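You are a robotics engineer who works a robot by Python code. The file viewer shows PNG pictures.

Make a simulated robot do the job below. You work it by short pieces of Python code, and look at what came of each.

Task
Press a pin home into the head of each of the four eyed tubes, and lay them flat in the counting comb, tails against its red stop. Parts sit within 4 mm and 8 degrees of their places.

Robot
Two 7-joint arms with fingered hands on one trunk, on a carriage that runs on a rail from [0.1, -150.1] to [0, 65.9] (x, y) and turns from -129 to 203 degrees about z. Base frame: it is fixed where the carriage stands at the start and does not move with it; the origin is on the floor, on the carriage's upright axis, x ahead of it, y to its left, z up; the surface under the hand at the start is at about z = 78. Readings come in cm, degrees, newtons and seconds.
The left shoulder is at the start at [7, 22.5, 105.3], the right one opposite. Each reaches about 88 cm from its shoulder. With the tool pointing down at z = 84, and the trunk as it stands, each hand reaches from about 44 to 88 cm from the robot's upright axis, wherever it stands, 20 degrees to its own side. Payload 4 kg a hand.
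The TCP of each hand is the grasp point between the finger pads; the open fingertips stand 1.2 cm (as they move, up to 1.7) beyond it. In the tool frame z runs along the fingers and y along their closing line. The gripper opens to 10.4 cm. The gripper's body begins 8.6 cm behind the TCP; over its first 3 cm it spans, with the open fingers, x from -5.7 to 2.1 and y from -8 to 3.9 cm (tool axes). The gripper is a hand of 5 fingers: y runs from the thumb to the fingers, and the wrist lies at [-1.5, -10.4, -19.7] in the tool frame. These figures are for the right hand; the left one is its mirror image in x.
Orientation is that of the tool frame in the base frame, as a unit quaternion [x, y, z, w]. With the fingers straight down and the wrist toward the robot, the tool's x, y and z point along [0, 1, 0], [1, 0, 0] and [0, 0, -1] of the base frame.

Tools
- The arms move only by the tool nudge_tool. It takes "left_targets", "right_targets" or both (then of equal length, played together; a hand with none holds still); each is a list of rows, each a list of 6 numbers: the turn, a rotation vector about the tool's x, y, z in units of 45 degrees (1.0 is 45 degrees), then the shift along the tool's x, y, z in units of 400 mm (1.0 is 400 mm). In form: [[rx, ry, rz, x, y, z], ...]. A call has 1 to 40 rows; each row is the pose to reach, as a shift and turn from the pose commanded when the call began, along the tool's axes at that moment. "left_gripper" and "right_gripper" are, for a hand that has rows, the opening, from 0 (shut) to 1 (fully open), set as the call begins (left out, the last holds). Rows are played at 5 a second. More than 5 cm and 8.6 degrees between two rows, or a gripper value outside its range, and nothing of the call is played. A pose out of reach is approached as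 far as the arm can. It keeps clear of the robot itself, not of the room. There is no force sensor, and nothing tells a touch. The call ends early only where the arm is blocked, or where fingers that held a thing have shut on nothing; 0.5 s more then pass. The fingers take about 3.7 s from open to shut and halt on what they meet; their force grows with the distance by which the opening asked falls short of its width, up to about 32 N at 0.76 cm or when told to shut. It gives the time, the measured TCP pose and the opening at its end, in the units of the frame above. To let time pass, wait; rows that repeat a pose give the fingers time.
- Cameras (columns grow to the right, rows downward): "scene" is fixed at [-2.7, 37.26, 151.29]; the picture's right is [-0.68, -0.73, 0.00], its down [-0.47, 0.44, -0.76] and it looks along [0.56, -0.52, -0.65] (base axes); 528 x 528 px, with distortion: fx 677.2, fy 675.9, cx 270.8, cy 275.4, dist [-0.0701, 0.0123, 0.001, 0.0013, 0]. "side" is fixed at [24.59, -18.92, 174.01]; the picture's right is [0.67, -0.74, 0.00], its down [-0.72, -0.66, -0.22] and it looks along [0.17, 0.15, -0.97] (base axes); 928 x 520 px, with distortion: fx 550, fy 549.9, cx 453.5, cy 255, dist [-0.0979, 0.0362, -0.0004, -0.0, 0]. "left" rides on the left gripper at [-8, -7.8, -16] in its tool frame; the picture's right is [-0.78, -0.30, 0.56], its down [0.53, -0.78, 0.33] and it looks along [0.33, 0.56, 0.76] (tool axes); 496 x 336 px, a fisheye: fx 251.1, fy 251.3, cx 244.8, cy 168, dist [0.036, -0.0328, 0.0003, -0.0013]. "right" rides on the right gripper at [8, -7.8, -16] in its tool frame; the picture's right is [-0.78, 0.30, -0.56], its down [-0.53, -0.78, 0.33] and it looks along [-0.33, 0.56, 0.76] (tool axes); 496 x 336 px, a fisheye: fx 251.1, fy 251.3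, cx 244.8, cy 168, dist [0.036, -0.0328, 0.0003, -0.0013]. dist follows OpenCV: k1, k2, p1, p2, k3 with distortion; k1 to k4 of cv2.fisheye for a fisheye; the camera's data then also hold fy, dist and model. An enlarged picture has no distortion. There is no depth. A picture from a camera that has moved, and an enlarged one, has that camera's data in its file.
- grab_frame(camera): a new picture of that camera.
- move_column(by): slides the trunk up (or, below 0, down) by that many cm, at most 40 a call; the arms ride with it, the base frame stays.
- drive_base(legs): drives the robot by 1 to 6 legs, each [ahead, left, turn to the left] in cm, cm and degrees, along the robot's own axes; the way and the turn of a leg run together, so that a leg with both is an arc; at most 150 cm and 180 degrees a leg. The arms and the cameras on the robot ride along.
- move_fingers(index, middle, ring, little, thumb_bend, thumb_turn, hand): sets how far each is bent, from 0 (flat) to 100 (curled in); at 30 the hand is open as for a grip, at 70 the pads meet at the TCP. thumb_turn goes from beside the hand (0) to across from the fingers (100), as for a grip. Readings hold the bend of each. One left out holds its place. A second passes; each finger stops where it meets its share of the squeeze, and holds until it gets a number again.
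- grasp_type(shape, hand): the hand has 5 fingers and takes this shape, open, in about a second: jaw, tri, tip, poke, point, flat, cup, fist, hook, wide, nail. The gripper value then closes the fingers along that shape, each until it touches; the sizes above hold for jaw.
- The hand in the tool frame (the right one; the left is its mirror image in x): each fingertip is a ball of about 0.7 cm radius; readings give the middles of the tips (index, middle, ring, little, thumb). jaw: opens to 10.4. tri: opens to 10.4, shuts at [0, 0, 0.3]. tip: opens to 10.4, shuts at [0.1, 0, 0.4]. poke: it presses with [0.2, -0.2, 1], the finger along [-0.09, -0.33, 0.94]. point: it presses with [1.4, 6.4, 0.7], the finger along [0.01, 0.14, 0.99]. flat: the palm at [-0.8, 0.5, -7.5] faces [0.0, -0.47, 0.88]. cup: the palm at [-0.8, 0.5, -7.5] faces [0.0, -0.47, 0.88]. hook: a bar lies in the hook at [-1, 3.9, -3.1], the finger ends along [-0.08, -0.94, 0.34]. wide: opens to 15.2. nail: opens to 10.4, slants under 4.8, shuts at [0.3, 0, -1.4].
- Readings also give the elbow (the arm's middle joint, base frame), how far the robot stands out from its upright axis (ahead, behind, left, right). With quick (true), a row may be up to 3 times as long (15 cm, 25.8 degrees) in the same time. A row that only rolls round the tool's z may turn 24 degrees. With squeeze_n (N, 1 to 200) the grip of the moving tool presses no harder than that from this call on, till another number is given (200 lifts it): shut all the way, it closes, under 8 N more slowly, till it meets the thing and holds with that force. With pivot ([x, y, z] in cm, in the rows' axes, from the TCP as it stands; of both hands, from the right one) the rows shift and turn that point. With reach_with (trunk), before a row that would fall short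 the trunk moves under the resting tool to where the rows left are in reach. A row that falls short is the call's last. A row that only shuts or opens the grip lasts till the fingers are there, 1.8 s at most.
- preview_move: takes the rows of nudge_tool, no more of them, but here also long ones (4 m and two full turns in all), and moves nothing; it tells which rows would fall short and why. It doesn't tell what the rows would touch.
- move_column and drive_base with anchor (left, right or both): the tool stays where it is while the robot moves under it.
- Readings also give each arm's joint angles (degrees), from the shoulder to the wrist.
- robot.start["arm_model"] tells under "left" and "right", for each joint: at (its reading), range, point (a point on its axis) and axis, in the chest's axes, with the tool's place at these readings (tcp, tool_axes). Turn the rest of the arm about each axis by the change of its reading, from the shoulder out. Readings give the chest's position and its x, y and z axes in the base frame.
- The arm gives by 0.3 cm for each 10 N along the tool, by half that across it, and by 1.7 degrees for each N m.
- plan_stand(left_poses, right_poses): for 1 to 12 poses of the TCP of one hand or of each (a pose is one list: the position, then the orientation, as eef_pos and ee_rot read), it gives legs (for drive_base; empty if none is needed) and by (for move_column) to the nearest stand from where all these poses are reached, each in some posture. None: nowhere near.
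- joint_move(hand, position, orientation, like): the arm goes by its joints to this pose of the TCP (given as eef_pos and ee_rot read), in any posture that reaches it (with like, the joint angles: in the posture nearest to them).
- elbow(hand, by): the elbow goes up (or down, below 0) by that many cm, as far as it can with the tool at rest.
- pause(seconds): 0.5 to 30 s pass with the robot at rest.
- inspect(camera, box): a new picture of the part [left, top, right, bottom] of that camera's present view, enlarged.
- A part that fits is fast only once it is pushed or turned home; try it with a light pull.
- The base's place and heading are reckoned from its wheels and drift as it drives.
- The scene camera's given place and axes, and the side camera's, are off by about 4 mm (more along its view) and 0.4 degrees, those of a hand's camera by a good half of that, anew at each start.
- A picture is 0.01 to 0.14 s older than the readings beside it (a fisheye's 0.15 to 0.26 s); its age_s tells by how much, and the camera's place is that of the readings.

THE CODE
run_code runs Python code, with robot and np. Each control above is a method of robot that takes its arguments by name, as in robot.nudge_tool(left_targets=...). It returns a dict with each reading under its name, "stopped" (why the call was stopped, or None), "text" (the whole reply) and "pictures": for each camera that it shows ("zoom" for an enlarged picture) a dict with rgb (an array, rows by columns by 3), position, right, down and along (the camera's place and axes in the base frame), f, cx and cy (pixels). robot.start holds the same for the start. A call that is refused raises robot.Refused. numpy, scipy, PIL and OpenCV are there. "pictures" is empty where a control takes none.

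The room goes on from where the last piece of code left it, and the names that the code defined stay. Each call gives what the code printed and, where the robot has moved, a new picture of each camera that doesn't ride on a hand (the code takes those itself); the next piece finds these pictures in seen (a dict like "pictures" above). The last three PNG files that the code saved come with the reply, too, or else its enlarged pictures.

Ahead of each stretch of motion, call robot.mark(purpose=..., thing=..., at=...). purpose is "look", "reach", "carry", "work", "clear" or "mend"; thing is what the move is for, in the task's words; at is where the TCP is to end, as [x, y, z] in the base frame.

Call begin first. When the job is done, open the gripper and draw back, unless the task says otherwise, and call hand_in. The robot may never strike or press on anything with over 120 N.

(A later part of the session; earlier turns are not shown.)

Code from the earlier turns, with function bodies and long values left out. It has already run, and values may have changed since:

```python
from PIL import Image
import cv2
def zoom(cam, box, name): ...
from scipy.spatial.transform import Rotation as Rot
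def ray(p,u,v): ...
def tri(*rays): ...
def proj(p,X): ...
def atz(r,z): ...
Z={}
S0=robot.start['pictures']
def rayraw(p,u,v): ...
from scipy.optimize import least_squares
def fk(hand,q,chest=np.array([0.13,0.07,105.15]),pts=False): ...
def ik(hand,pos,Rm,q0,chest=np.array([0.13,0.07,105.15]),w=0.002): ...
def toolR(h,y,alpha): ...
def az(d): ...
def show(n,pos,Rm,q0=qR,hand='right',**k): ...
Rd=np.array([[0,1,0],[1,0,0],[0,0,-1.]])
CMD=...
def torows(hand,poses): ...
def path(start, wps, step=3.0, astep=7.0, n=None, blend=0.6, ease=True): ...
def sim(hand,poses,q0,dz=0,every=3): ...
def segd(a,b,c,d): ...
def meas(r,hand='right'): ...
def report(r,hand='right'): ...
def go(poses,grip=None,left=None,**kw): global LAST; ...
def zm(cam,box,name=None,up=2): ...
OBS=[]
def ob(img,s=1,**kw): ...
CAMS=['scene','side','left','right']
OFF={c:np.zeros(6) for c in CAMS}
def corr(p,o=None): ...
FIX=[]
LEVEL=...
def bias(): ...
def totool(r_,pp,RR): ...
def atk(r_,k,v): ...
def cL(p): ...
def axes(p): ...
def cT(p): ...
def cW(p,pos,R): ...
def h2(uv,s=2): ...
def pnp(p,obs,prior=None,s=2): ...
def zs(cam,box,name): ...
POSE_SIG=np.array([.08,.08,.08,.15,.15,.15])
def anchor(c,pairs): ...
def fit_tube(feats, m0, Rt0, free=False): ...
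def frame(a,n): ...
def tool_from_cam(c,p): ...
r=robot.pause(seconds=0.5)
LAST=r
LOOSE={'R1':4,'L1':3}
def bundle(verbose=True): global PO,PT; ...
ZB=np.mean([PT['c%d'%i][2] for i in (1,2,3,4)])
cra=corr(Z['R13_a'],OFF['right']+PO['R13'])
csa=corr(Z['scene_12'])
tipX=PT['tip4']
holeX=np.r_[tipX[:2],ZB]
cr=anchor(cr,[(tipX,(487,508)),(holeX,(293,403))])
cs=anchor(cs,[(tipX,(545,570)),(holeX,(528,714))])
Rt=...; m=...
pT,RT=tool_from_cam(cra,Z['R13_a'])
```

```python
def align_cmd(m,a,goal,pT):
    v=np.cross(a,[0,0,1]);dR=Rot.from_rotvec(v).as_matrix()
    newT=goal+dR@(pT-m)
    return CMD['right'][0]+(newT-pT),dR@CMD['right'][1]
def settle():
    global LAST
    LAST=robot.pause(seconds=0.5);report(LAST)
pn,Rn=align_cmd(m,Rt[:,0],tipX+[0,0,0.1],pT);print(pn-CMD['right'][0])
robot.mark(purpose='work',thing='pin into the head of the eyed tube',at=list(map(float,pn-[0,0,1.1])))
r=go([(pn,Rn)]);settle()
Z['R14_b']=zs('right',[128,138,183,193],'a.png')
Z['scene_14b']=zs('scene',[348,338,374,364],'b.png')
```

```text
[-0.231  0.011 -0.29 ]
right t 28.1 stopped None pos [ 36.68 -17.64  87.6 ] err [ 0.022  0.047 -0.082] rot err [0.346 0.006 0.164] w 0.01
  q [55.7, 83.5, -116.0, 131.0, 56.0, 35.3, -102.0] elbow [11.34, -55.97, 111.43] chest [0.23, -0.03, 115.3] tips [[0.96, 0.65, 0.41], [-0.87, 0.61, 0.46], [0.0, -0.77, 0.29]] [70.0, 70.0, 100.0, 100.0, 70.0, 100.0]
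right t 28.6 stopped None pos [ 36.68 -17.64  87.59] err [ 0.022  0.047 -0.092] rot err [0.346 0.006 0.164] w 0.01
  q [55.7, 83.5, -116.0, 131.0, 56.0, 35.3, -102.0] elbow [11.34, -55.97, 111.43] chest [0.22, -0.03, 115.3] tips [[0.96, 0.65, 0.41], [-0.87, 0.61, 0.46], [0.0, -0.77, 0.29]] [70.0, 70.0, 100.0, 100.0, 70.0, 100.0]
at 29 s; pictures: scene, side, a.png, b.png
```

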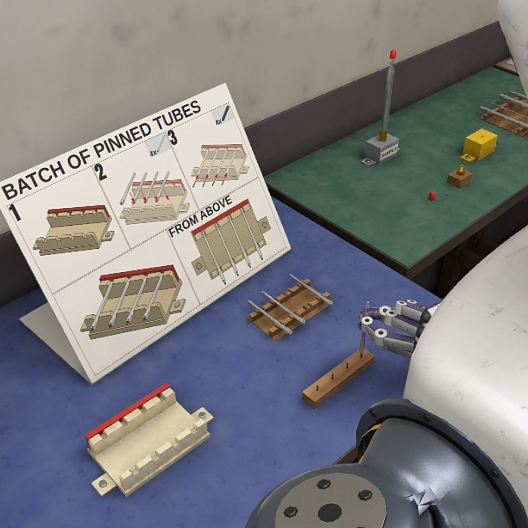

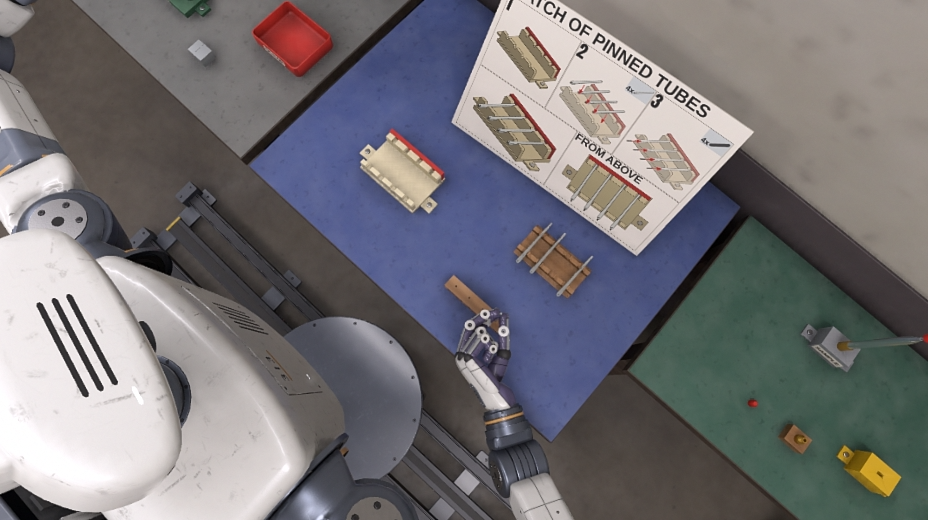

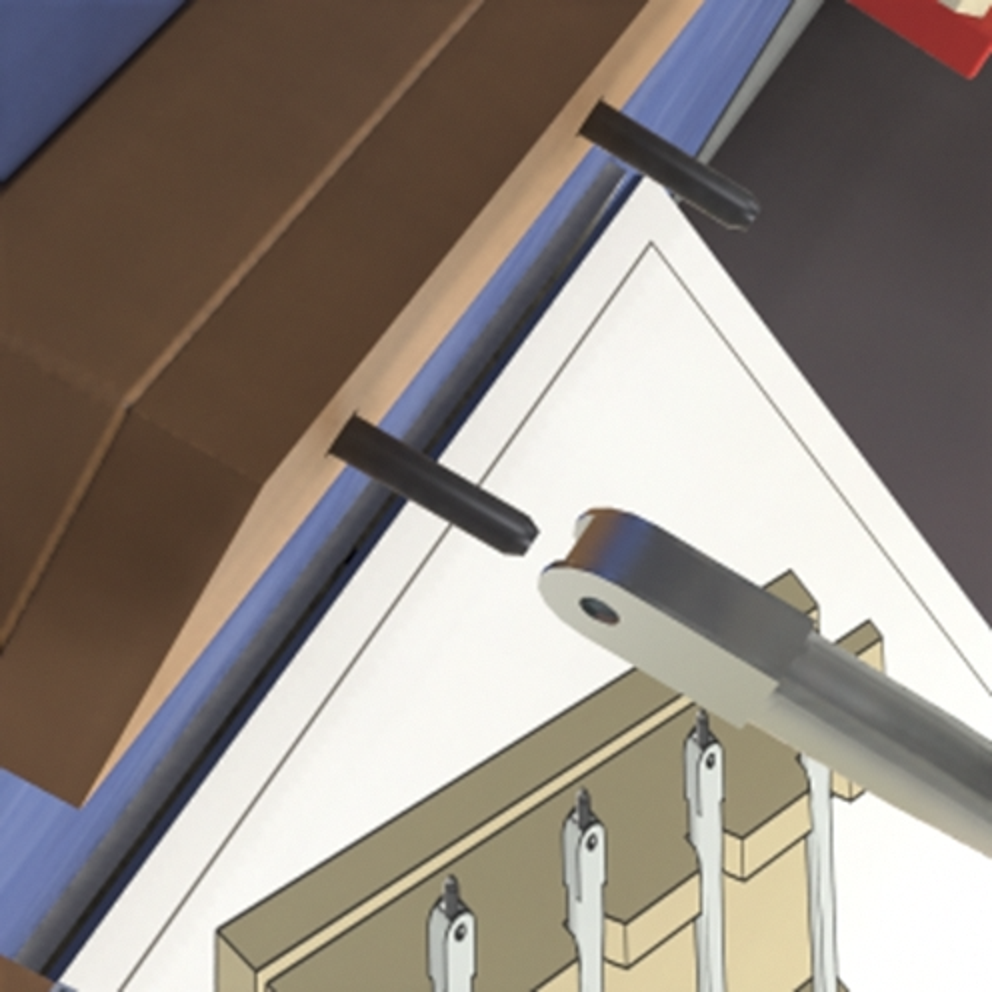

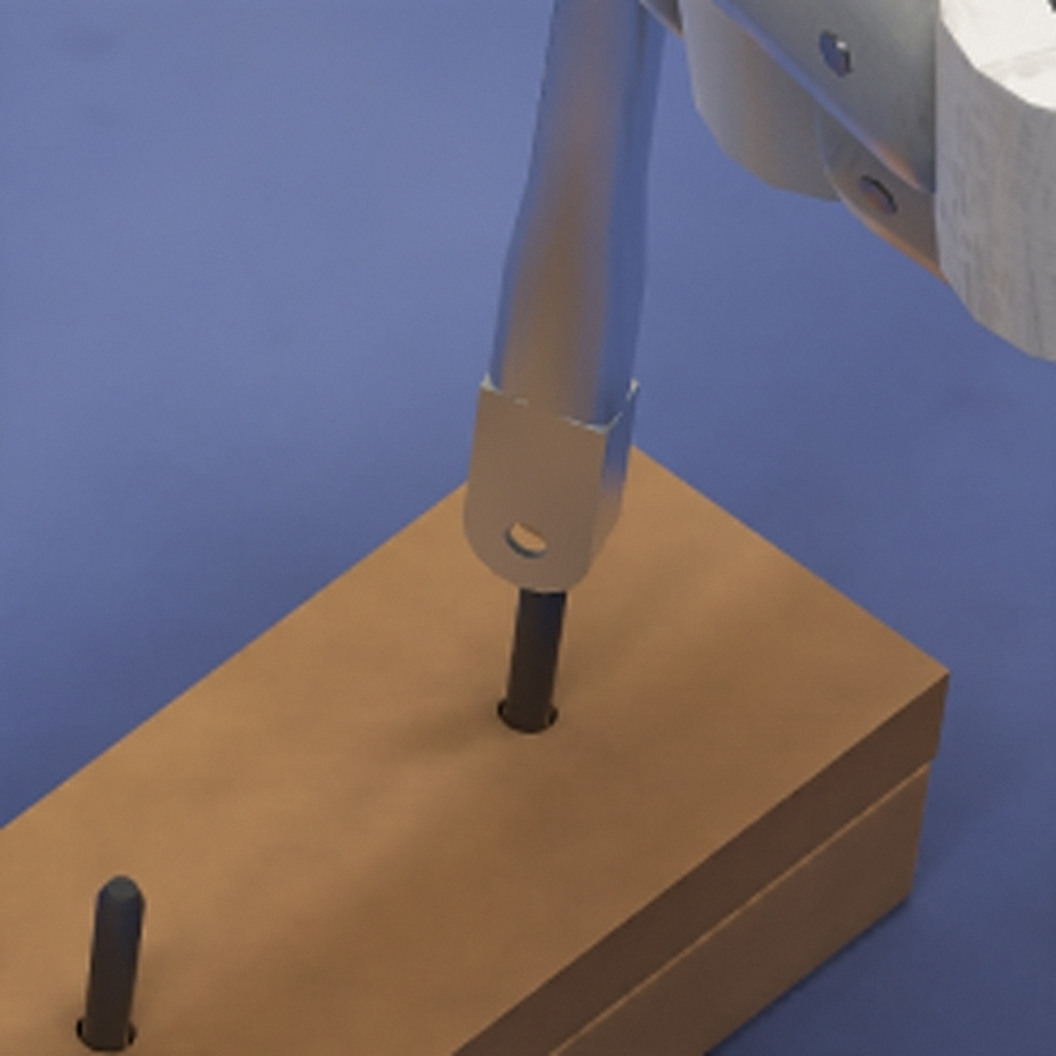

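```python
def shiftcam(c,pairs):
    # translate the camera across its view so that known points land on their pixels
    q=dict(c)
    for _ in range(3):
        d=[]
        for X,uv in pairs:
            o,v=ray(q,*h2(uv));d.append(X-(o+v*((X-o)@v)))
        q['position']=q['position']+np.mean(d,axis=0)
    print('shift',q['position']-c['position'],[(h2(uv)-proj(q,X)).round(1) for X,uv in pairs]);return q
cr=shiftcam(cW(Z['R14_b'],*CMD['right']),[(tipX,(533,541)),(holeX,(342,436))]);cs=shiftcam(corr(Z['scene_14b']),[(tipX,(545,570)),(holeX,(528,714))])
m,Rt=fit_tube([(cr,'eye',-1,(598,610)),(cr,'cor',(1,1),(816,622)),(cr,'cor',(-1,1),(778,688)),(cr,'cor',(-1,-1),(746,726)),(cr,'line',0,(980,794)),
 (cs,'eye',1,(526,539)),(cs,'cor',(1,-1),(481,386)),(cs,'cor',(1,1),(604,431)),(cs,'cor',(-1,1),(639,381)),(cs,'line',0,(603,60))],tipX+[0,0,0.1],frame([0,0,1],az(110)))
d=tipX-m;print(d)
if np.hypot(*d[:2])<0.09:
    p0=CMD['right'][0]+[d[0]*0.7,d[1]*0.7,0];Rn=CMD['right'][1]
    r=go([(p0-[0,0,z],Rn) for z in (0.05,0.2,0.4,0.6,0.8)]);settle()
    Z['R15_b']=zs('right',[128,138,183,193],'a.png')
    Z['scene_15b']=zs('scene',[348,338,374,364],'b.png')
```

```text
shift [ 0.005 -0.009 -0.06 ] [array([ 0.1, -1.6]), array([-0.1,  1.6])]
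shift [0.013 0.001 0.006] [array([-0.7, -0.1]), array([ 0.2, -0.4])]
res [ 0.9  1.  -0.3  1.6  0.5 -1.6 -0.7  0.9 -0.2  0.1  0.6  0.7  0.6  0.8  0.8 -1.8  0.  -0.1] 
mouth [ 37.096 -17.48   80.799] axis [-0.003 -0.004  1.   ] n [-0.332  0.943  0.003]
[-0.013 -0.085 -0.138]
right t 29.9 stopped None pos [ 36.68 -17.87  86.94] err [ 0.031 -0.123  0.058] rot err [ 0.374 -0.153  0.166] w 0.01
  q [55.0, 82.8, -116.1, 129.7, 55.6, 36.4, -102.1] elbow [11.24, -55.75, 111.02] chest [0.2, -0.02, 115.3] tips [[0.96, 0.65, 0.41], [-0.87, 0.61, 0.46], [0.0, -0.77, 0.29]] [70.0, 70.0, 100.0, 100.0, 70.0, 100.0]
right t 30.4 stopped None pos [ 36.67 -17.87  86.9 ] err [ 0.021 -0.123  0.018] rot err [0.346 0.006 0.164] w 0.01
  q [55.0, 82.7, -116.2, 129.7, 55.6, 36.4, -102.1] elbow [11.24, -55.75, 111.02] chest [0.2, -0.02, 115.3] tips [[0.96, 0.65, 0.41], [-0.87, 0.61, 0.46], [0.0, -0.77, 0.29]] [70.0, 70.0, 100.0, 100.0, 70.0, 100.0]
at 30 s; pictures: scene, side, a.png, b.png
```

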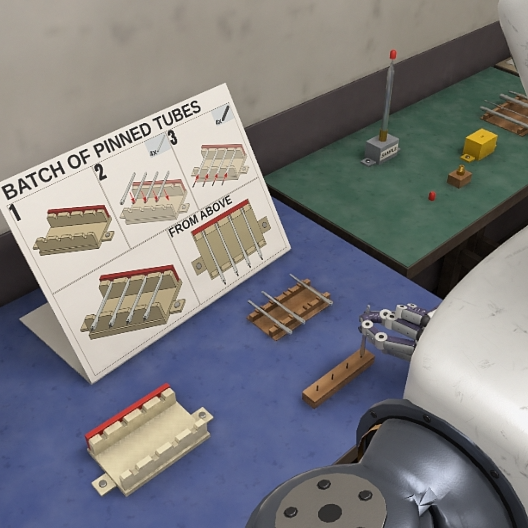

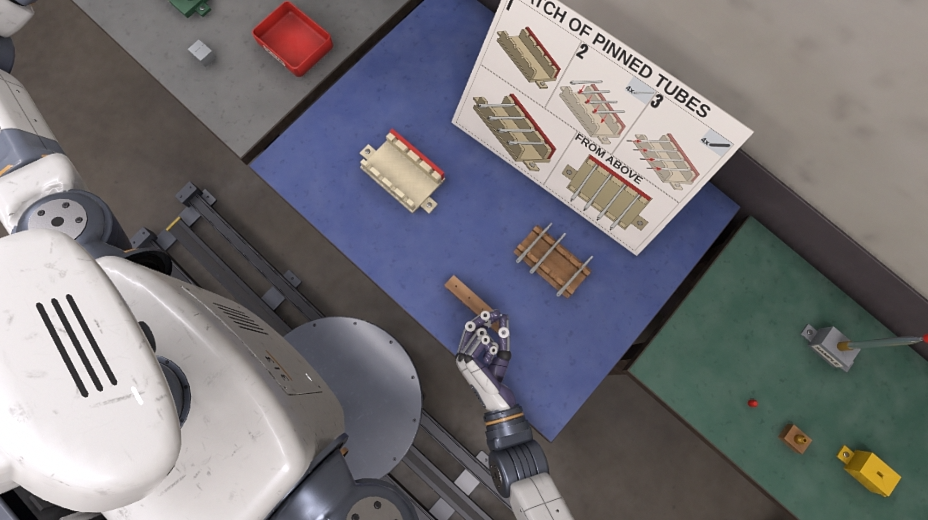

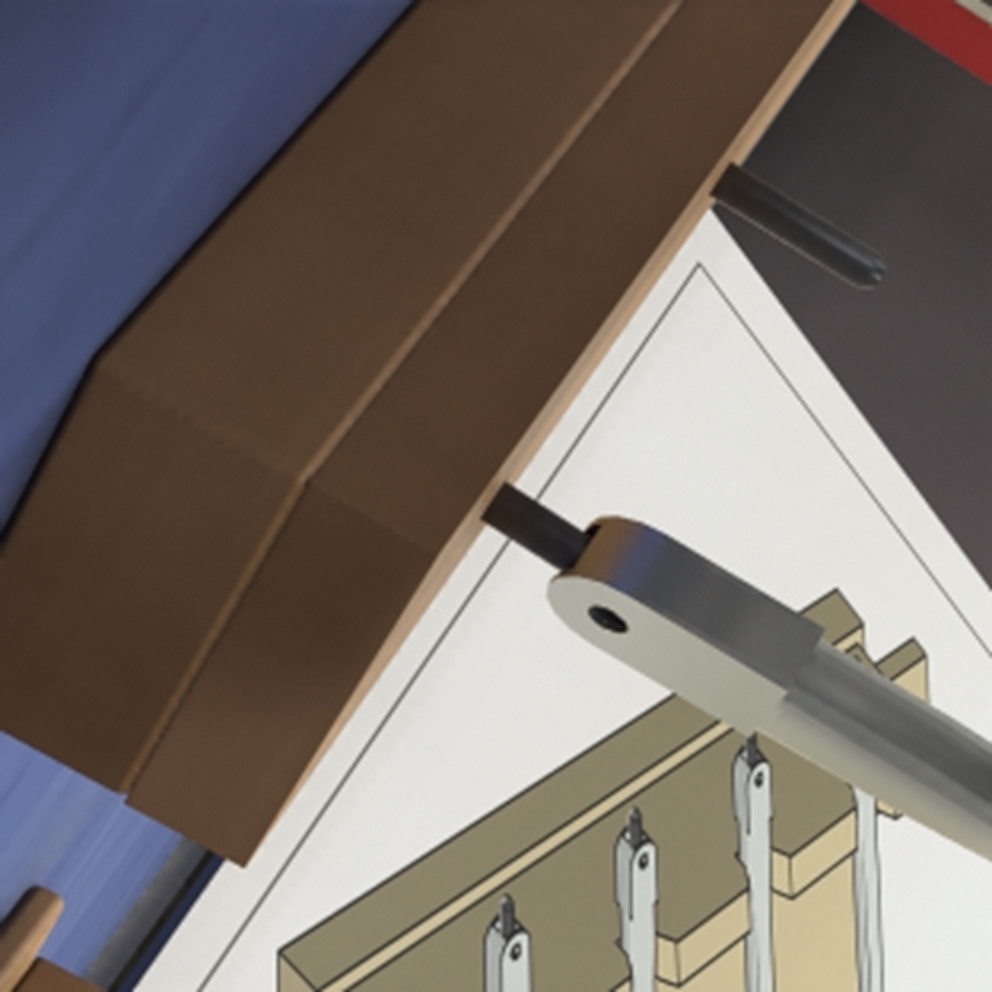

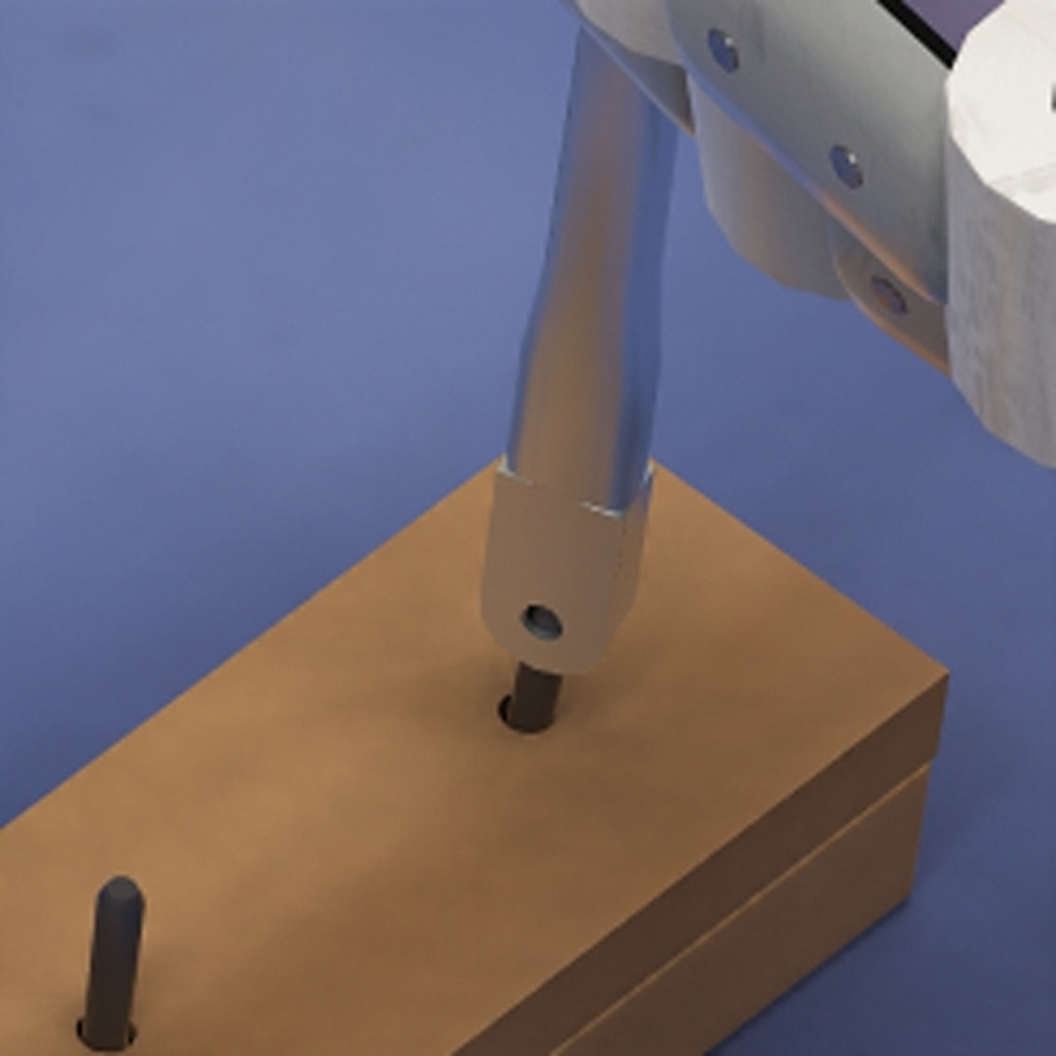

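```python
p0=CMD['right'][0]+[0.05,0.05,0]
r=go([(p0-[0,0,z],Rn) for z in (0.1,0.25,0.4,0.5)]);settle()
Z['R16_b']=zs('right',[128,138,183,193],'a.png')
Z['scene_16b']=zs('scene',[348,338,374,364],'b.png')
Z['scene_16']=zs('scene',[330,292,398,366],'c.png')
```

```text
right t 31.6 stopped None pos [ 36.77 -17.59  86.55] err [0.071 0.107 0.168] rot err [ 0.374 -0.153  0.166] w 0.01
  q [58.7, 81.4, -120.6, 128.9, 57.0, 37.5, -103.5] elbow [12.53, -56.08, 110.92] chest [-0.06, 0.06, 115.29] tips [[0.96, 0.65, 0.41], [-0.87, 0.61, 0.46], [0.0, -0.77, 0.29]] [70.0, 70.0, 100.0, 100.0, 70.0, 100.0]
right t 32.1 stopped None pos [ 36.77 -17.59  86.54] err [0.071 0.107 0.158] rot err [ 0.374 -0.153  0.166] w 0.01
  q [58.7, 81.4, -120.6, 128.9, 57.0, 37.5, -103.5] elbow [12.53, -56.08, 110.92] chest [-0.07, 0.06, 115.28] tips [[0.96, 0.65, 0.41], [-0.87, 0.61, 0.46], [0.0, -0.77, 0.29]] [70.0, 70.0, 100.0, 100.0, 70.0, 100.0]
at 32 s; pictures: scene, side, a.png, b.png, c.png
```

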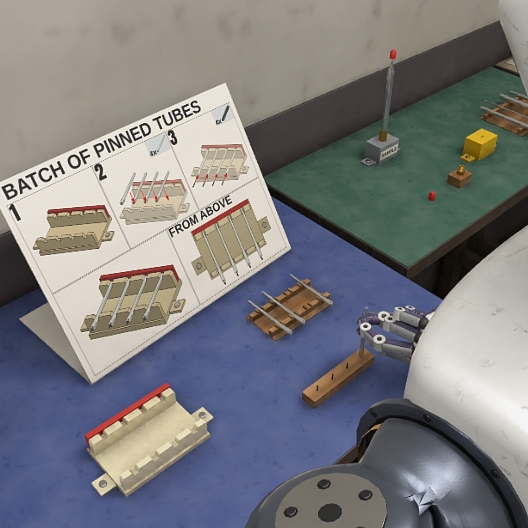

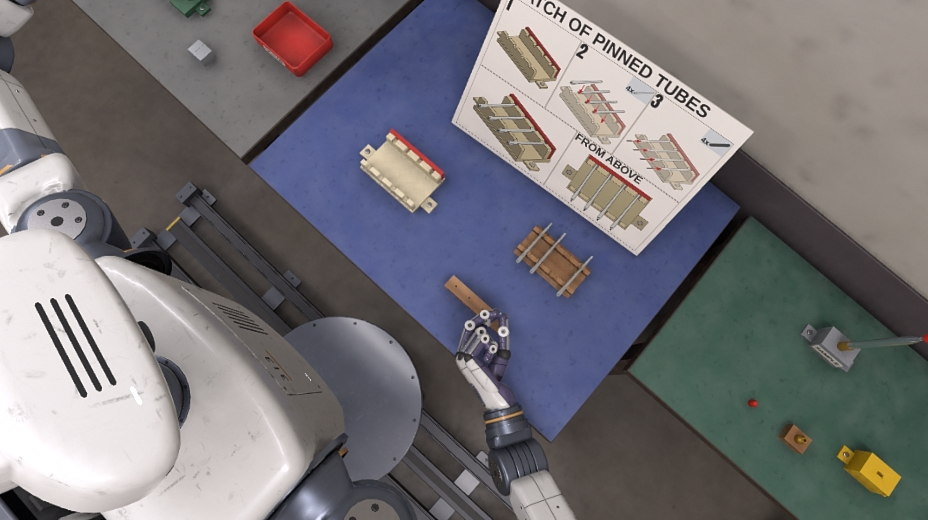

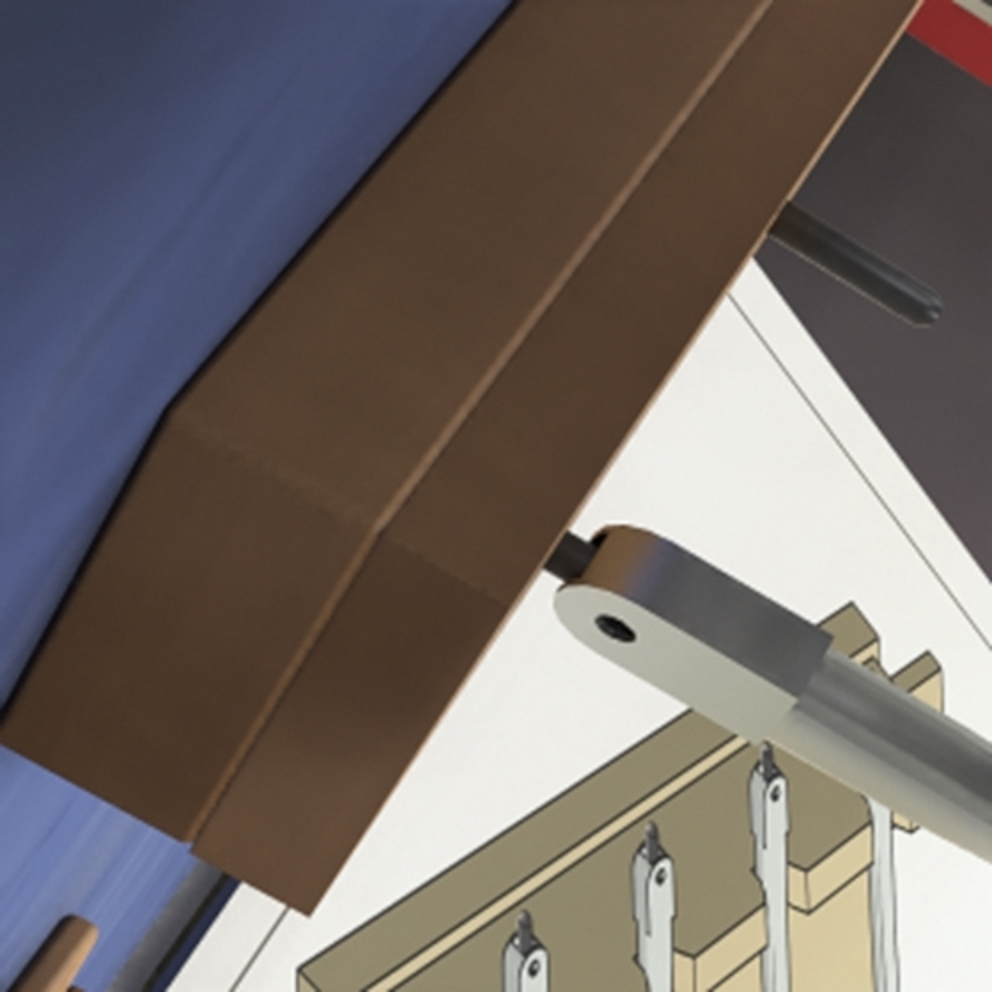

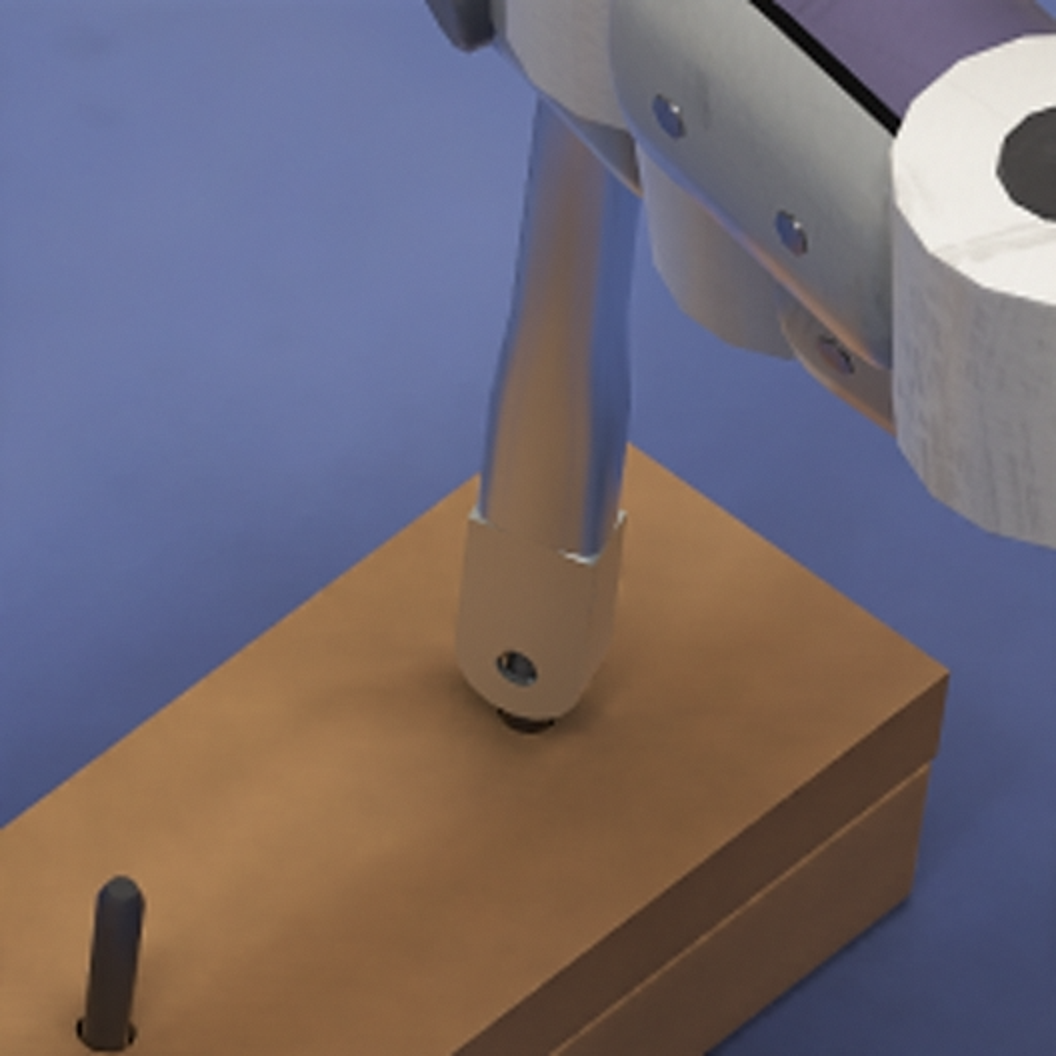

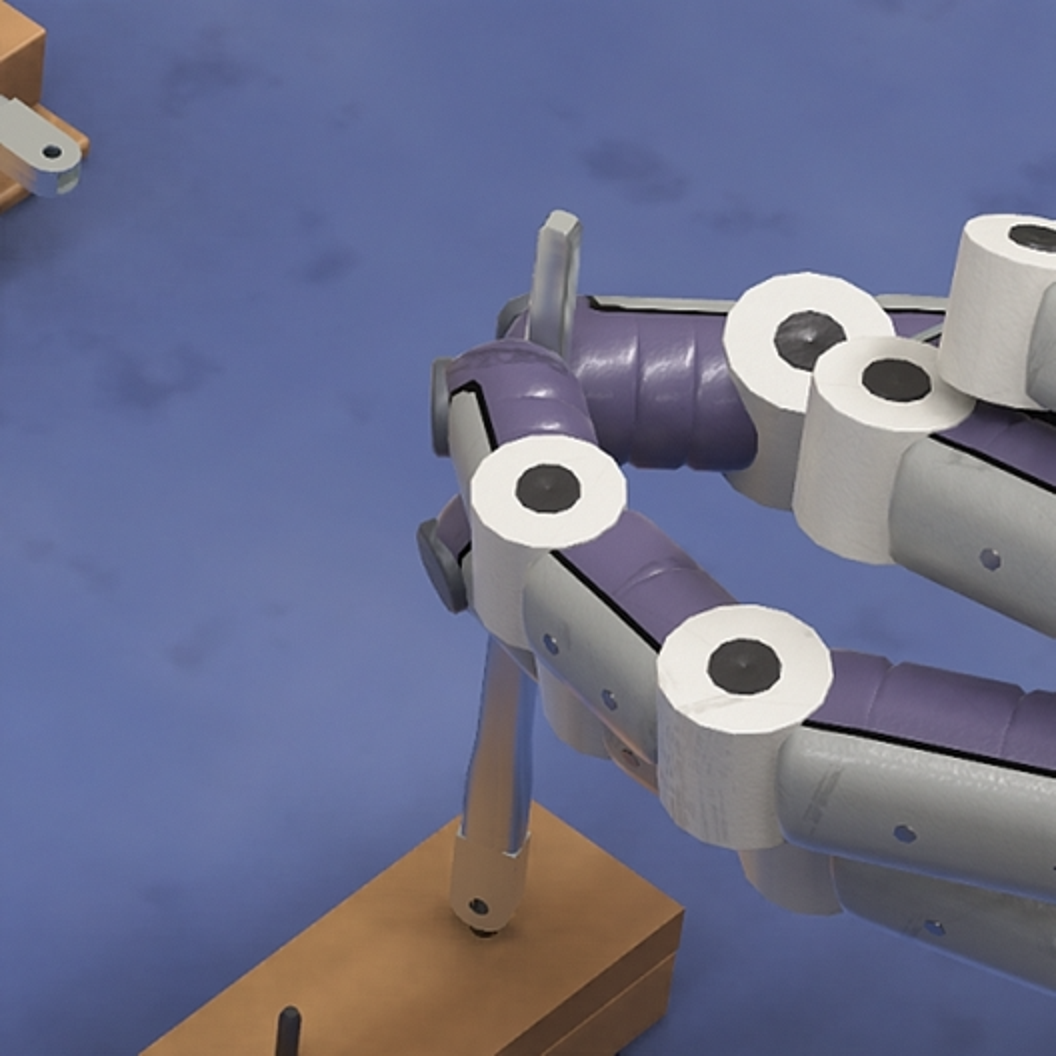

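```python
p0=CMD['right'][0]+[-0.02,-0.02,0]
r=go([(p0-[0,0,z],Rn) for z in (0.15,0.3,0.42)]);settle()
Z['R17_b']=zs('right',[128,138,183,193],'a.png')
Z['scene_17']=zs('scene',[330,292,398,366],'c.png')
```

```text
right t 33.1 stopped None pos [ 36.73 -17.63  86.26] err [0.051 0.087 0.298] rot err [ 0.402 -0.313  0.169] w 0.01
  q [58.2, 81.0, -120.7, 128.3, 57.0, 38.1, -103.8] elbow [12.05, -55.39, 110.82] chest [-0.1, 0.07, 115.28] tips [[0.79, 0.63, 0.45], [-0.78, 0.59, 0.34], [-0.09, -0.8, 0.32]] [70.0, 70.0, 100.0, 100.0, 70.0, 100.0]
right t 33.6 stopped None pos [ 36.72 -17.63  86.26] err [0.041 0.087 0.298] rot err [ 0.402 -0.313  0.169] w 0.01
  q [58.2, 81.0, -120.7, 128.3, 57.0, 38.1, -103.8] elbow [12.05, -55.39, 110.82] chest [-0.1, 0.07, 115.28] tips [[0.79, 0.63, 0.45], [-0.78, 0.59, 0.34], [-0.09, -0.8, 0.32]] [70.0, 70.0, 100.0, 100.0, 70.0, 100.0]
at 34 s; pictures: scene, side, a.png, c.png
```

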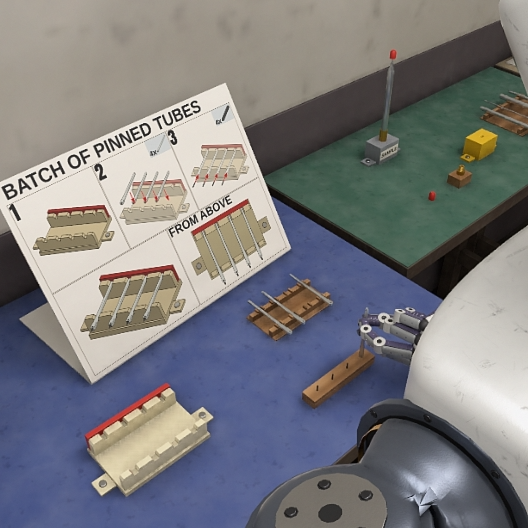

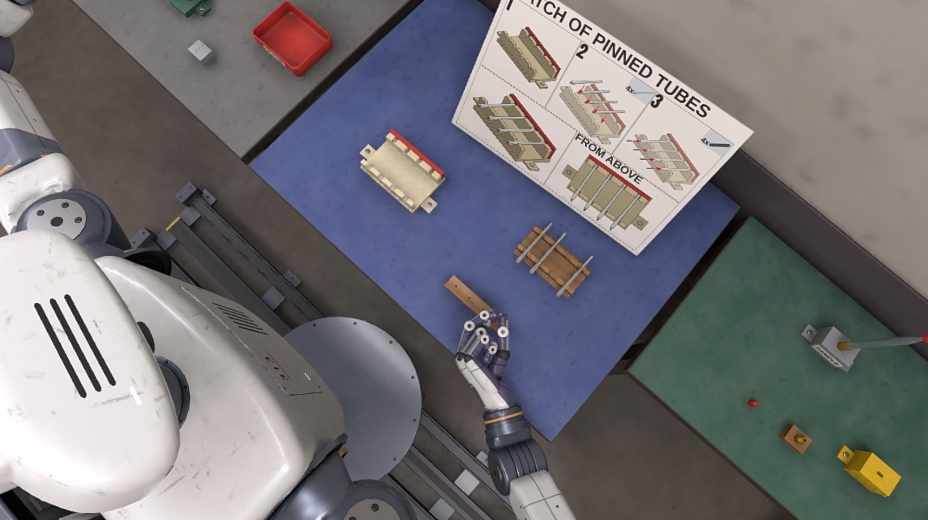

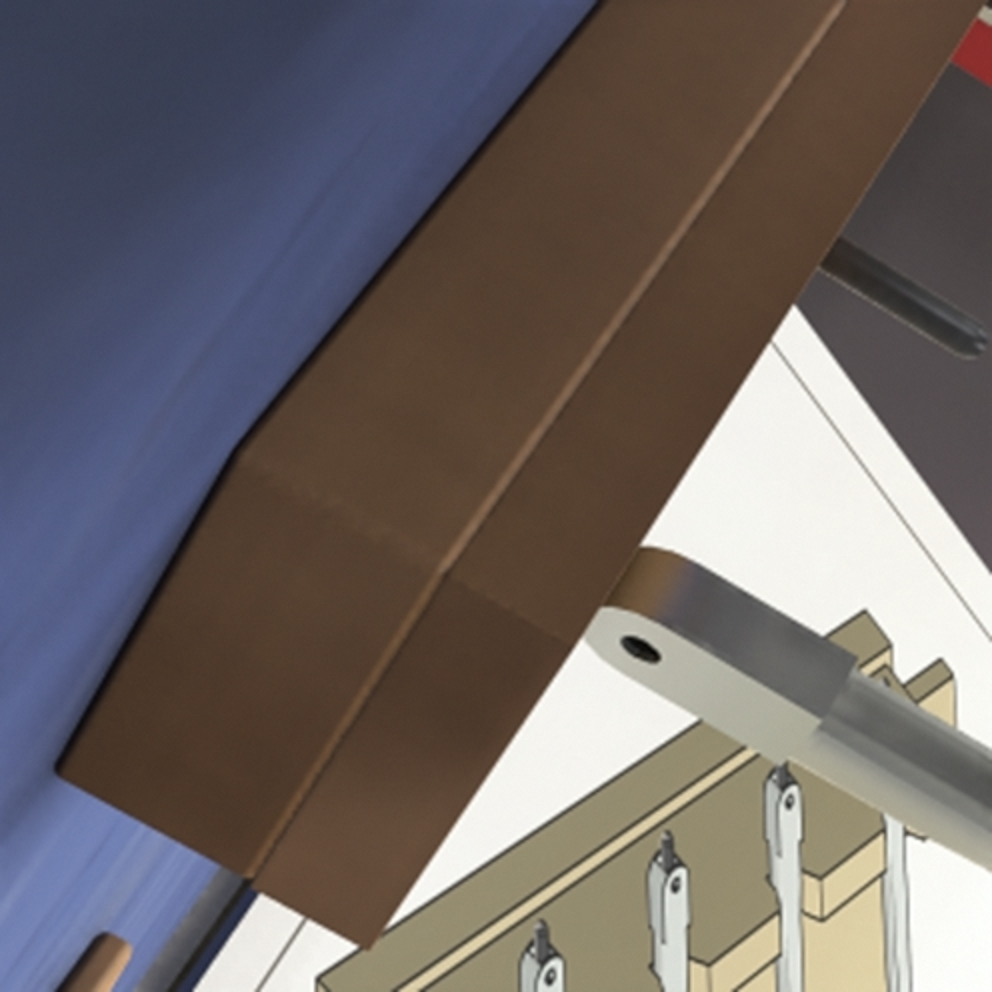

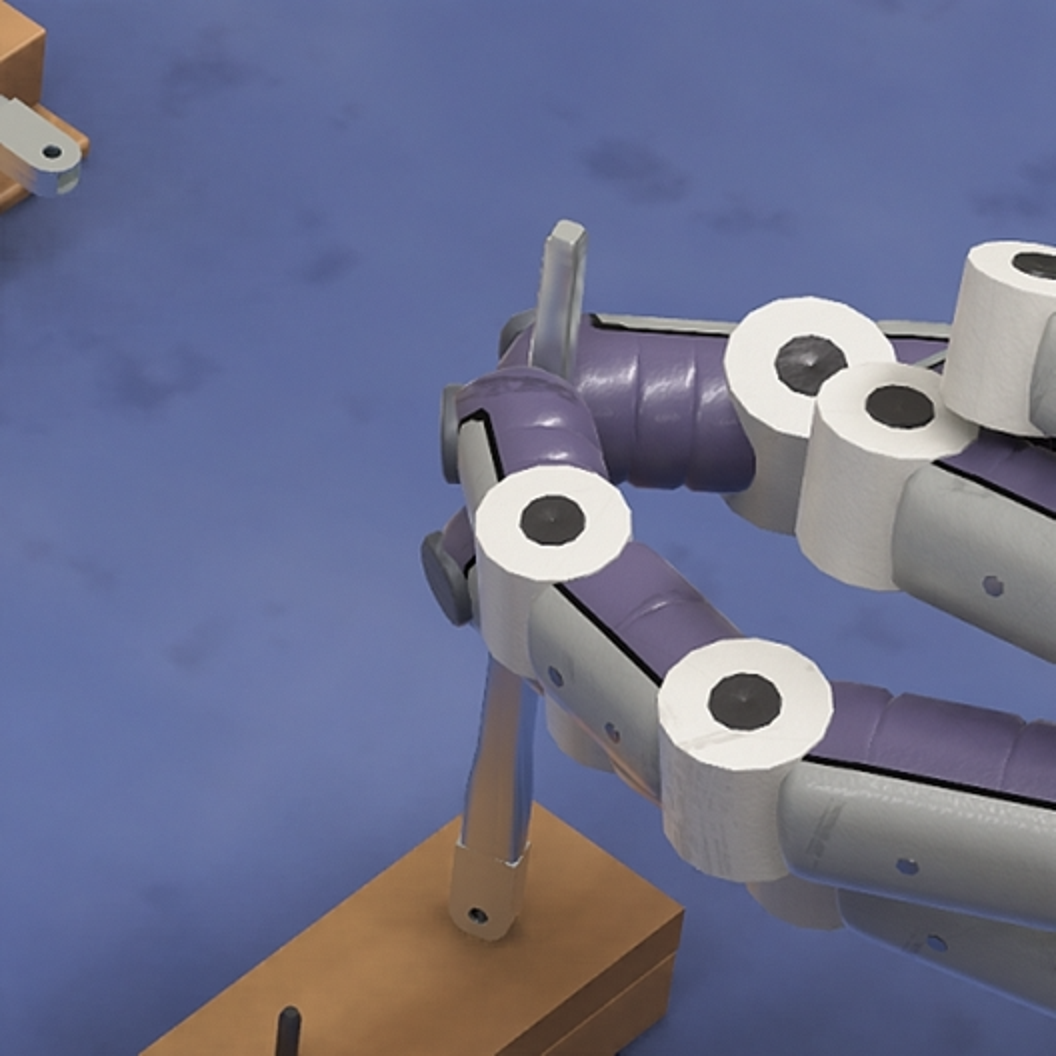

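```python
s0=dict(S0['side']);s0['cam']='side';s0=corr(s0)
im=Image.fromarray(S0['side']['rgb']).crop((540,285,660,375)).resize((960,720),Image.BICUBIC);im.save('a.png')
for uv in ((553,320),(557,298),(566,296),(592,303),(582,332)):
    print(uv,[(Rd.T@(atz(rayraw(s0,*uv),z)-np.array(robot.start['right_eef_pos']))).round(1) for z in (127.5,130)])
ax=np.array([tipX[0]-0.1,tipX[1]-0.05,0])
def around(a,al,z,zt=0.33):
    R=toolR([0,0,-1],az(a),al);return (ax+[0,0,z]-R@np.array([0,0,zt]),R)
for aend in (190,197):
    pa=path((CMD['right'][0]+[0,0,0.5],CMD['right'][1]),[around(110,9,86.9),around(130,11,86.9),around(160,11,86.5),around(aend,10,86.05)],astep=6)
    print(len(pa),robot.preview_move(right_targets=torows('right',pa))['text'])
q=sim('right',pa,LAST['right_joint angles'],10,2)
```

```text
(553, 320) [array([  9.2,  -9.5, -15.7]), array([  9.4, -10. , -18.2])]
(557, 298) [array([ 10.2,  -7.9, -15.7]), array([ 10.3,  -8.5, -18.2])]
(566, 296) [array([  9.7,  -7.2, -15.7]), array([  9.8,  -7.9, -18.2])]
(592, 303) [array([  7.7,  -6.2, -15.7]), array([  7.9,  -6.9, -18.2])]
(582, 332) [array([  6.8,  -8.7, -15.7]), array([  7.1,  -9.2, -18.2])]
16 every row is in reach
right fingertips at the last pose, as now bent (base frame): [[36.4, -17.8, 85.2], [36.4, -17.6, 86.8], [38.5, -23.7, 89.7], [38.6, -24.0, 91.0], [37.8, -17.5, 86.1]]
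17 every row is in reach
right fingertips at the last pose, as now bent (base frame): [[36.5, -17.9, 85.2], [36.4, -17.7, 86.8], [39.2, -23.5, 89.7], [39.4, -23.8, 91.0], [37.8, -17.4, 86.1]]
1 [  64.   85. -120.  130.   46.   31.  -87.] 0.0 tcp [ 37. -18.  87.] elb [ 11. -56. 112.] wr [ 23. -35.  91.] cam [ 24. -32.  81.]
3 [  72.   85. -122.  125.   20.   34.  -57.] 0.0 tcp [ 37. -18.  87.] elb [ 11. -56. 113.] wr [ 27. -37.  92.] cam [ 27. -34.  82.]
5 [  78.   82. -124.  119.    4.   44.  -41.] 0.0 tcp [ 37. -18.  87.] elb [ 13. -56. 113.] wr [ 31. -39.  92.] cam [ 30. -36.  82.]
7 [  81.   76. -125.  112.   -3.   55.  -35.] 0.0 tcp [ 37. -18.  87.] elb [ 16. -55. 113.] wr [ 36. -40.  92.] cam [ 34. -37.  82.]
9 [  83.   70. -125.  104.   -7.   66.  -32.] 0.0 tcp [ 37. -18.  87.] elb [ 20. -54. 112.] wr [ 40. -39.  92.] cam [ 38. -37.  82.]
11 [  84.   63. -125.   97.  -10.   77.  -32.] 0.0 tcp [ 37. -18.  86.] elb [ 24. -52. 112.] wr [ 44. -38.  92.] cam [ 42. -36.  82.]
13 [  84.   56. -125.   90.  -13.   87.  -33.] 0.0 tcp [ 37. -18.  86.] elb [ 27. -50. 112.] wr [ 48. -37.  91.] cam [ 46. -35.  81.]
15 [  84.   48. -124.   83.  -16.   97.  -35.] 0.0 tcp [ 37. -18.  86.] elb [ 31. -47. 111.] wr [ 52. -34.  91.] cam [ 49. -33.  81.]
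16 [  84.   47. -124.   81.  -17.   99.  -36.] 0.0 tcp [ 37. -18.  86.] elb [ 31. -46. 111.] wr [ 53. -33.  91.] cam [ 50. -32.  81.]
at 34 s; pictures: scene, side, a.png
```

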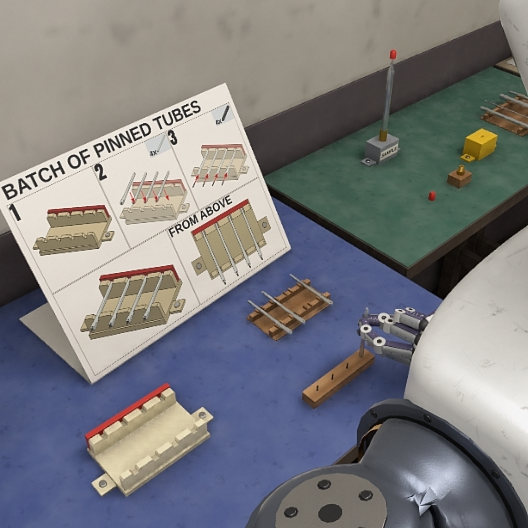

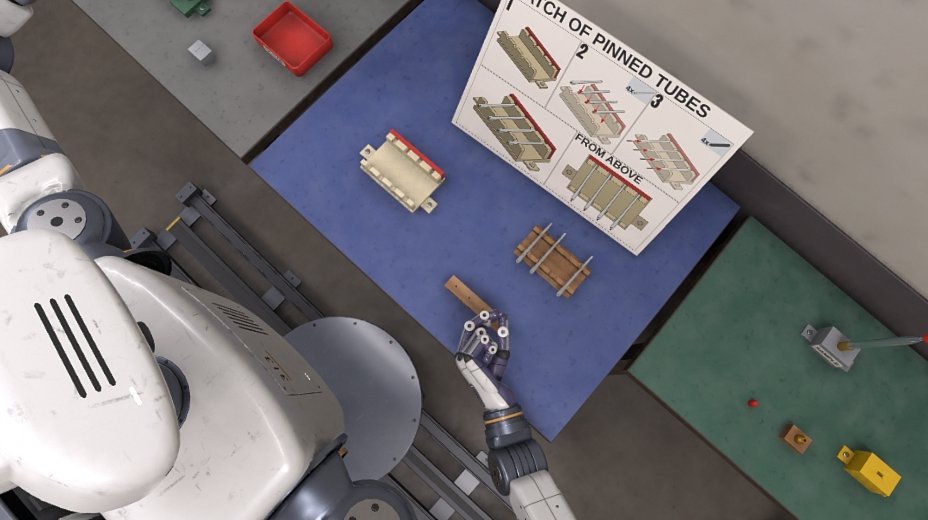

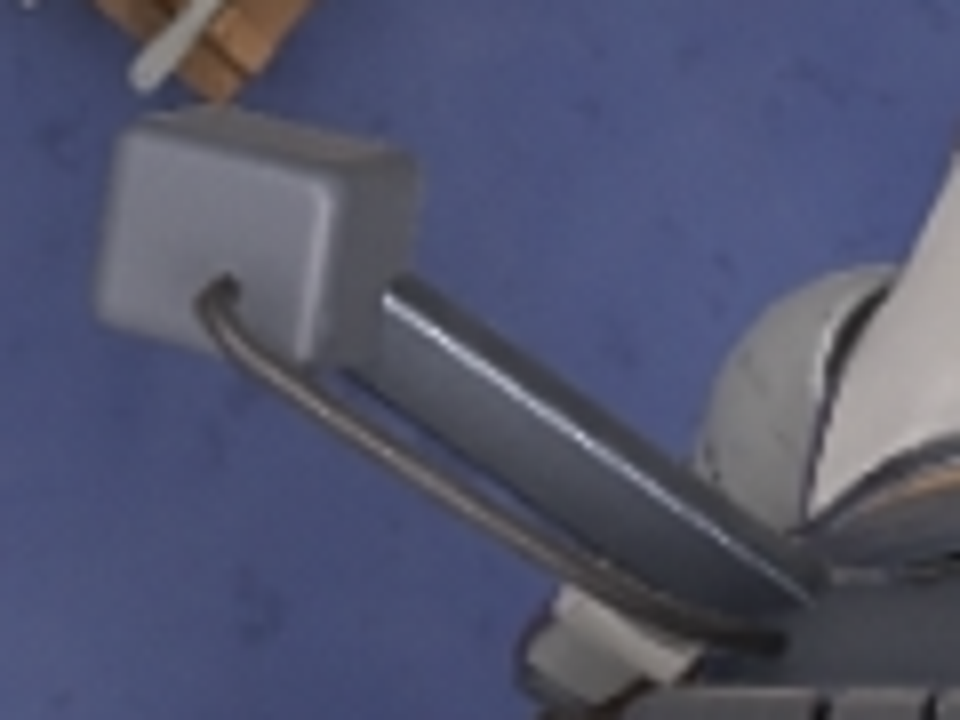

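```python
robot.mark(purpose='mend',thing='eyed tube held on edge',at=[37.1,-17.9,86.2])
r=go([(CMD['right'][0]+[0,0,0.42],Rn)])
hold=(CMD['right'][0]+[0,0,0.03],CMD['right'][1])
pa=[hold,hold]+path(hold,[around(110,9,86.9),around(130,11,86.9),around(160,11,86.6),around(198,10,86.25)],astep=6)
r=go(pa,grip=0.28);settle()
Z['R18']=zs('right',[140,125,290,275],'a.png')
Z['scene_18']=zs('scene',[330,292,398,366],'b.png')
Z['side_18']=zs('side',[460,295,530,345],'c.png')
```

```text
right t 34.3 stopped None pos [ 36.69 -17.82  86.33] err [ 0.011 -0.103 -0.052] rot err [ 0.364 -0.069  0.339] w 0.01
  q [58.4, 81.5, -120.6, 128.7, 56.7, 37.6, -103.2] elbow [12.09, -55.98, 110.74] chest [-0.05, 0.05, 115.27] tips [[0.79, 0.63, 0.45], [-0.78, 0.59, 0.34], [-0.04, -0.86, 0.31]] [70.0, 70.0, 100.0, 100.0, 70.0, 100.0]
right t 39.4 stopped None pos [ 37.15 -17.94  86.29] err [ 0.066 -0.016 -0.017] rot err [ 0.052  0.136 -0.059] w 2.98
  q [82.9, 46.0, -123.3, 80.5, -17.5, 100.3, -35.7] elbow [31.24, -45.91, 110.93] chest [-0.03, 0.04, 115.24] tips [[0.86, 2.23, 0.38], [-0.74, 2.18, 0.26], [-0.01, -2.37, 0.23]] [58.0, 59.0, 95.0, 96.0, 59.0, 100.0]
right t 39.9 stopped None pos [ 37.14 -17.95  86.32] err [ 0.056 -0.026  0.013] rot err [-0.114  0.057  0.009] w 2.98
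  q [83.0, 46.1, -123.4, 80.6, -17.6, 100.2, -35.6] elbow [31.88, -45.72, 111.49] chest [-0.04, 0.04, 115.24] tips [[0.86, 2.23, 0.38], [-0.74, 2.18, 0.26], [-0.01, -2.37, 0.23]] [58.0, 59.0, 95.0, 96.0, 59.0, 100.0]
at 40 s; pictures: scene, side, a.png, b.png, c.png
```

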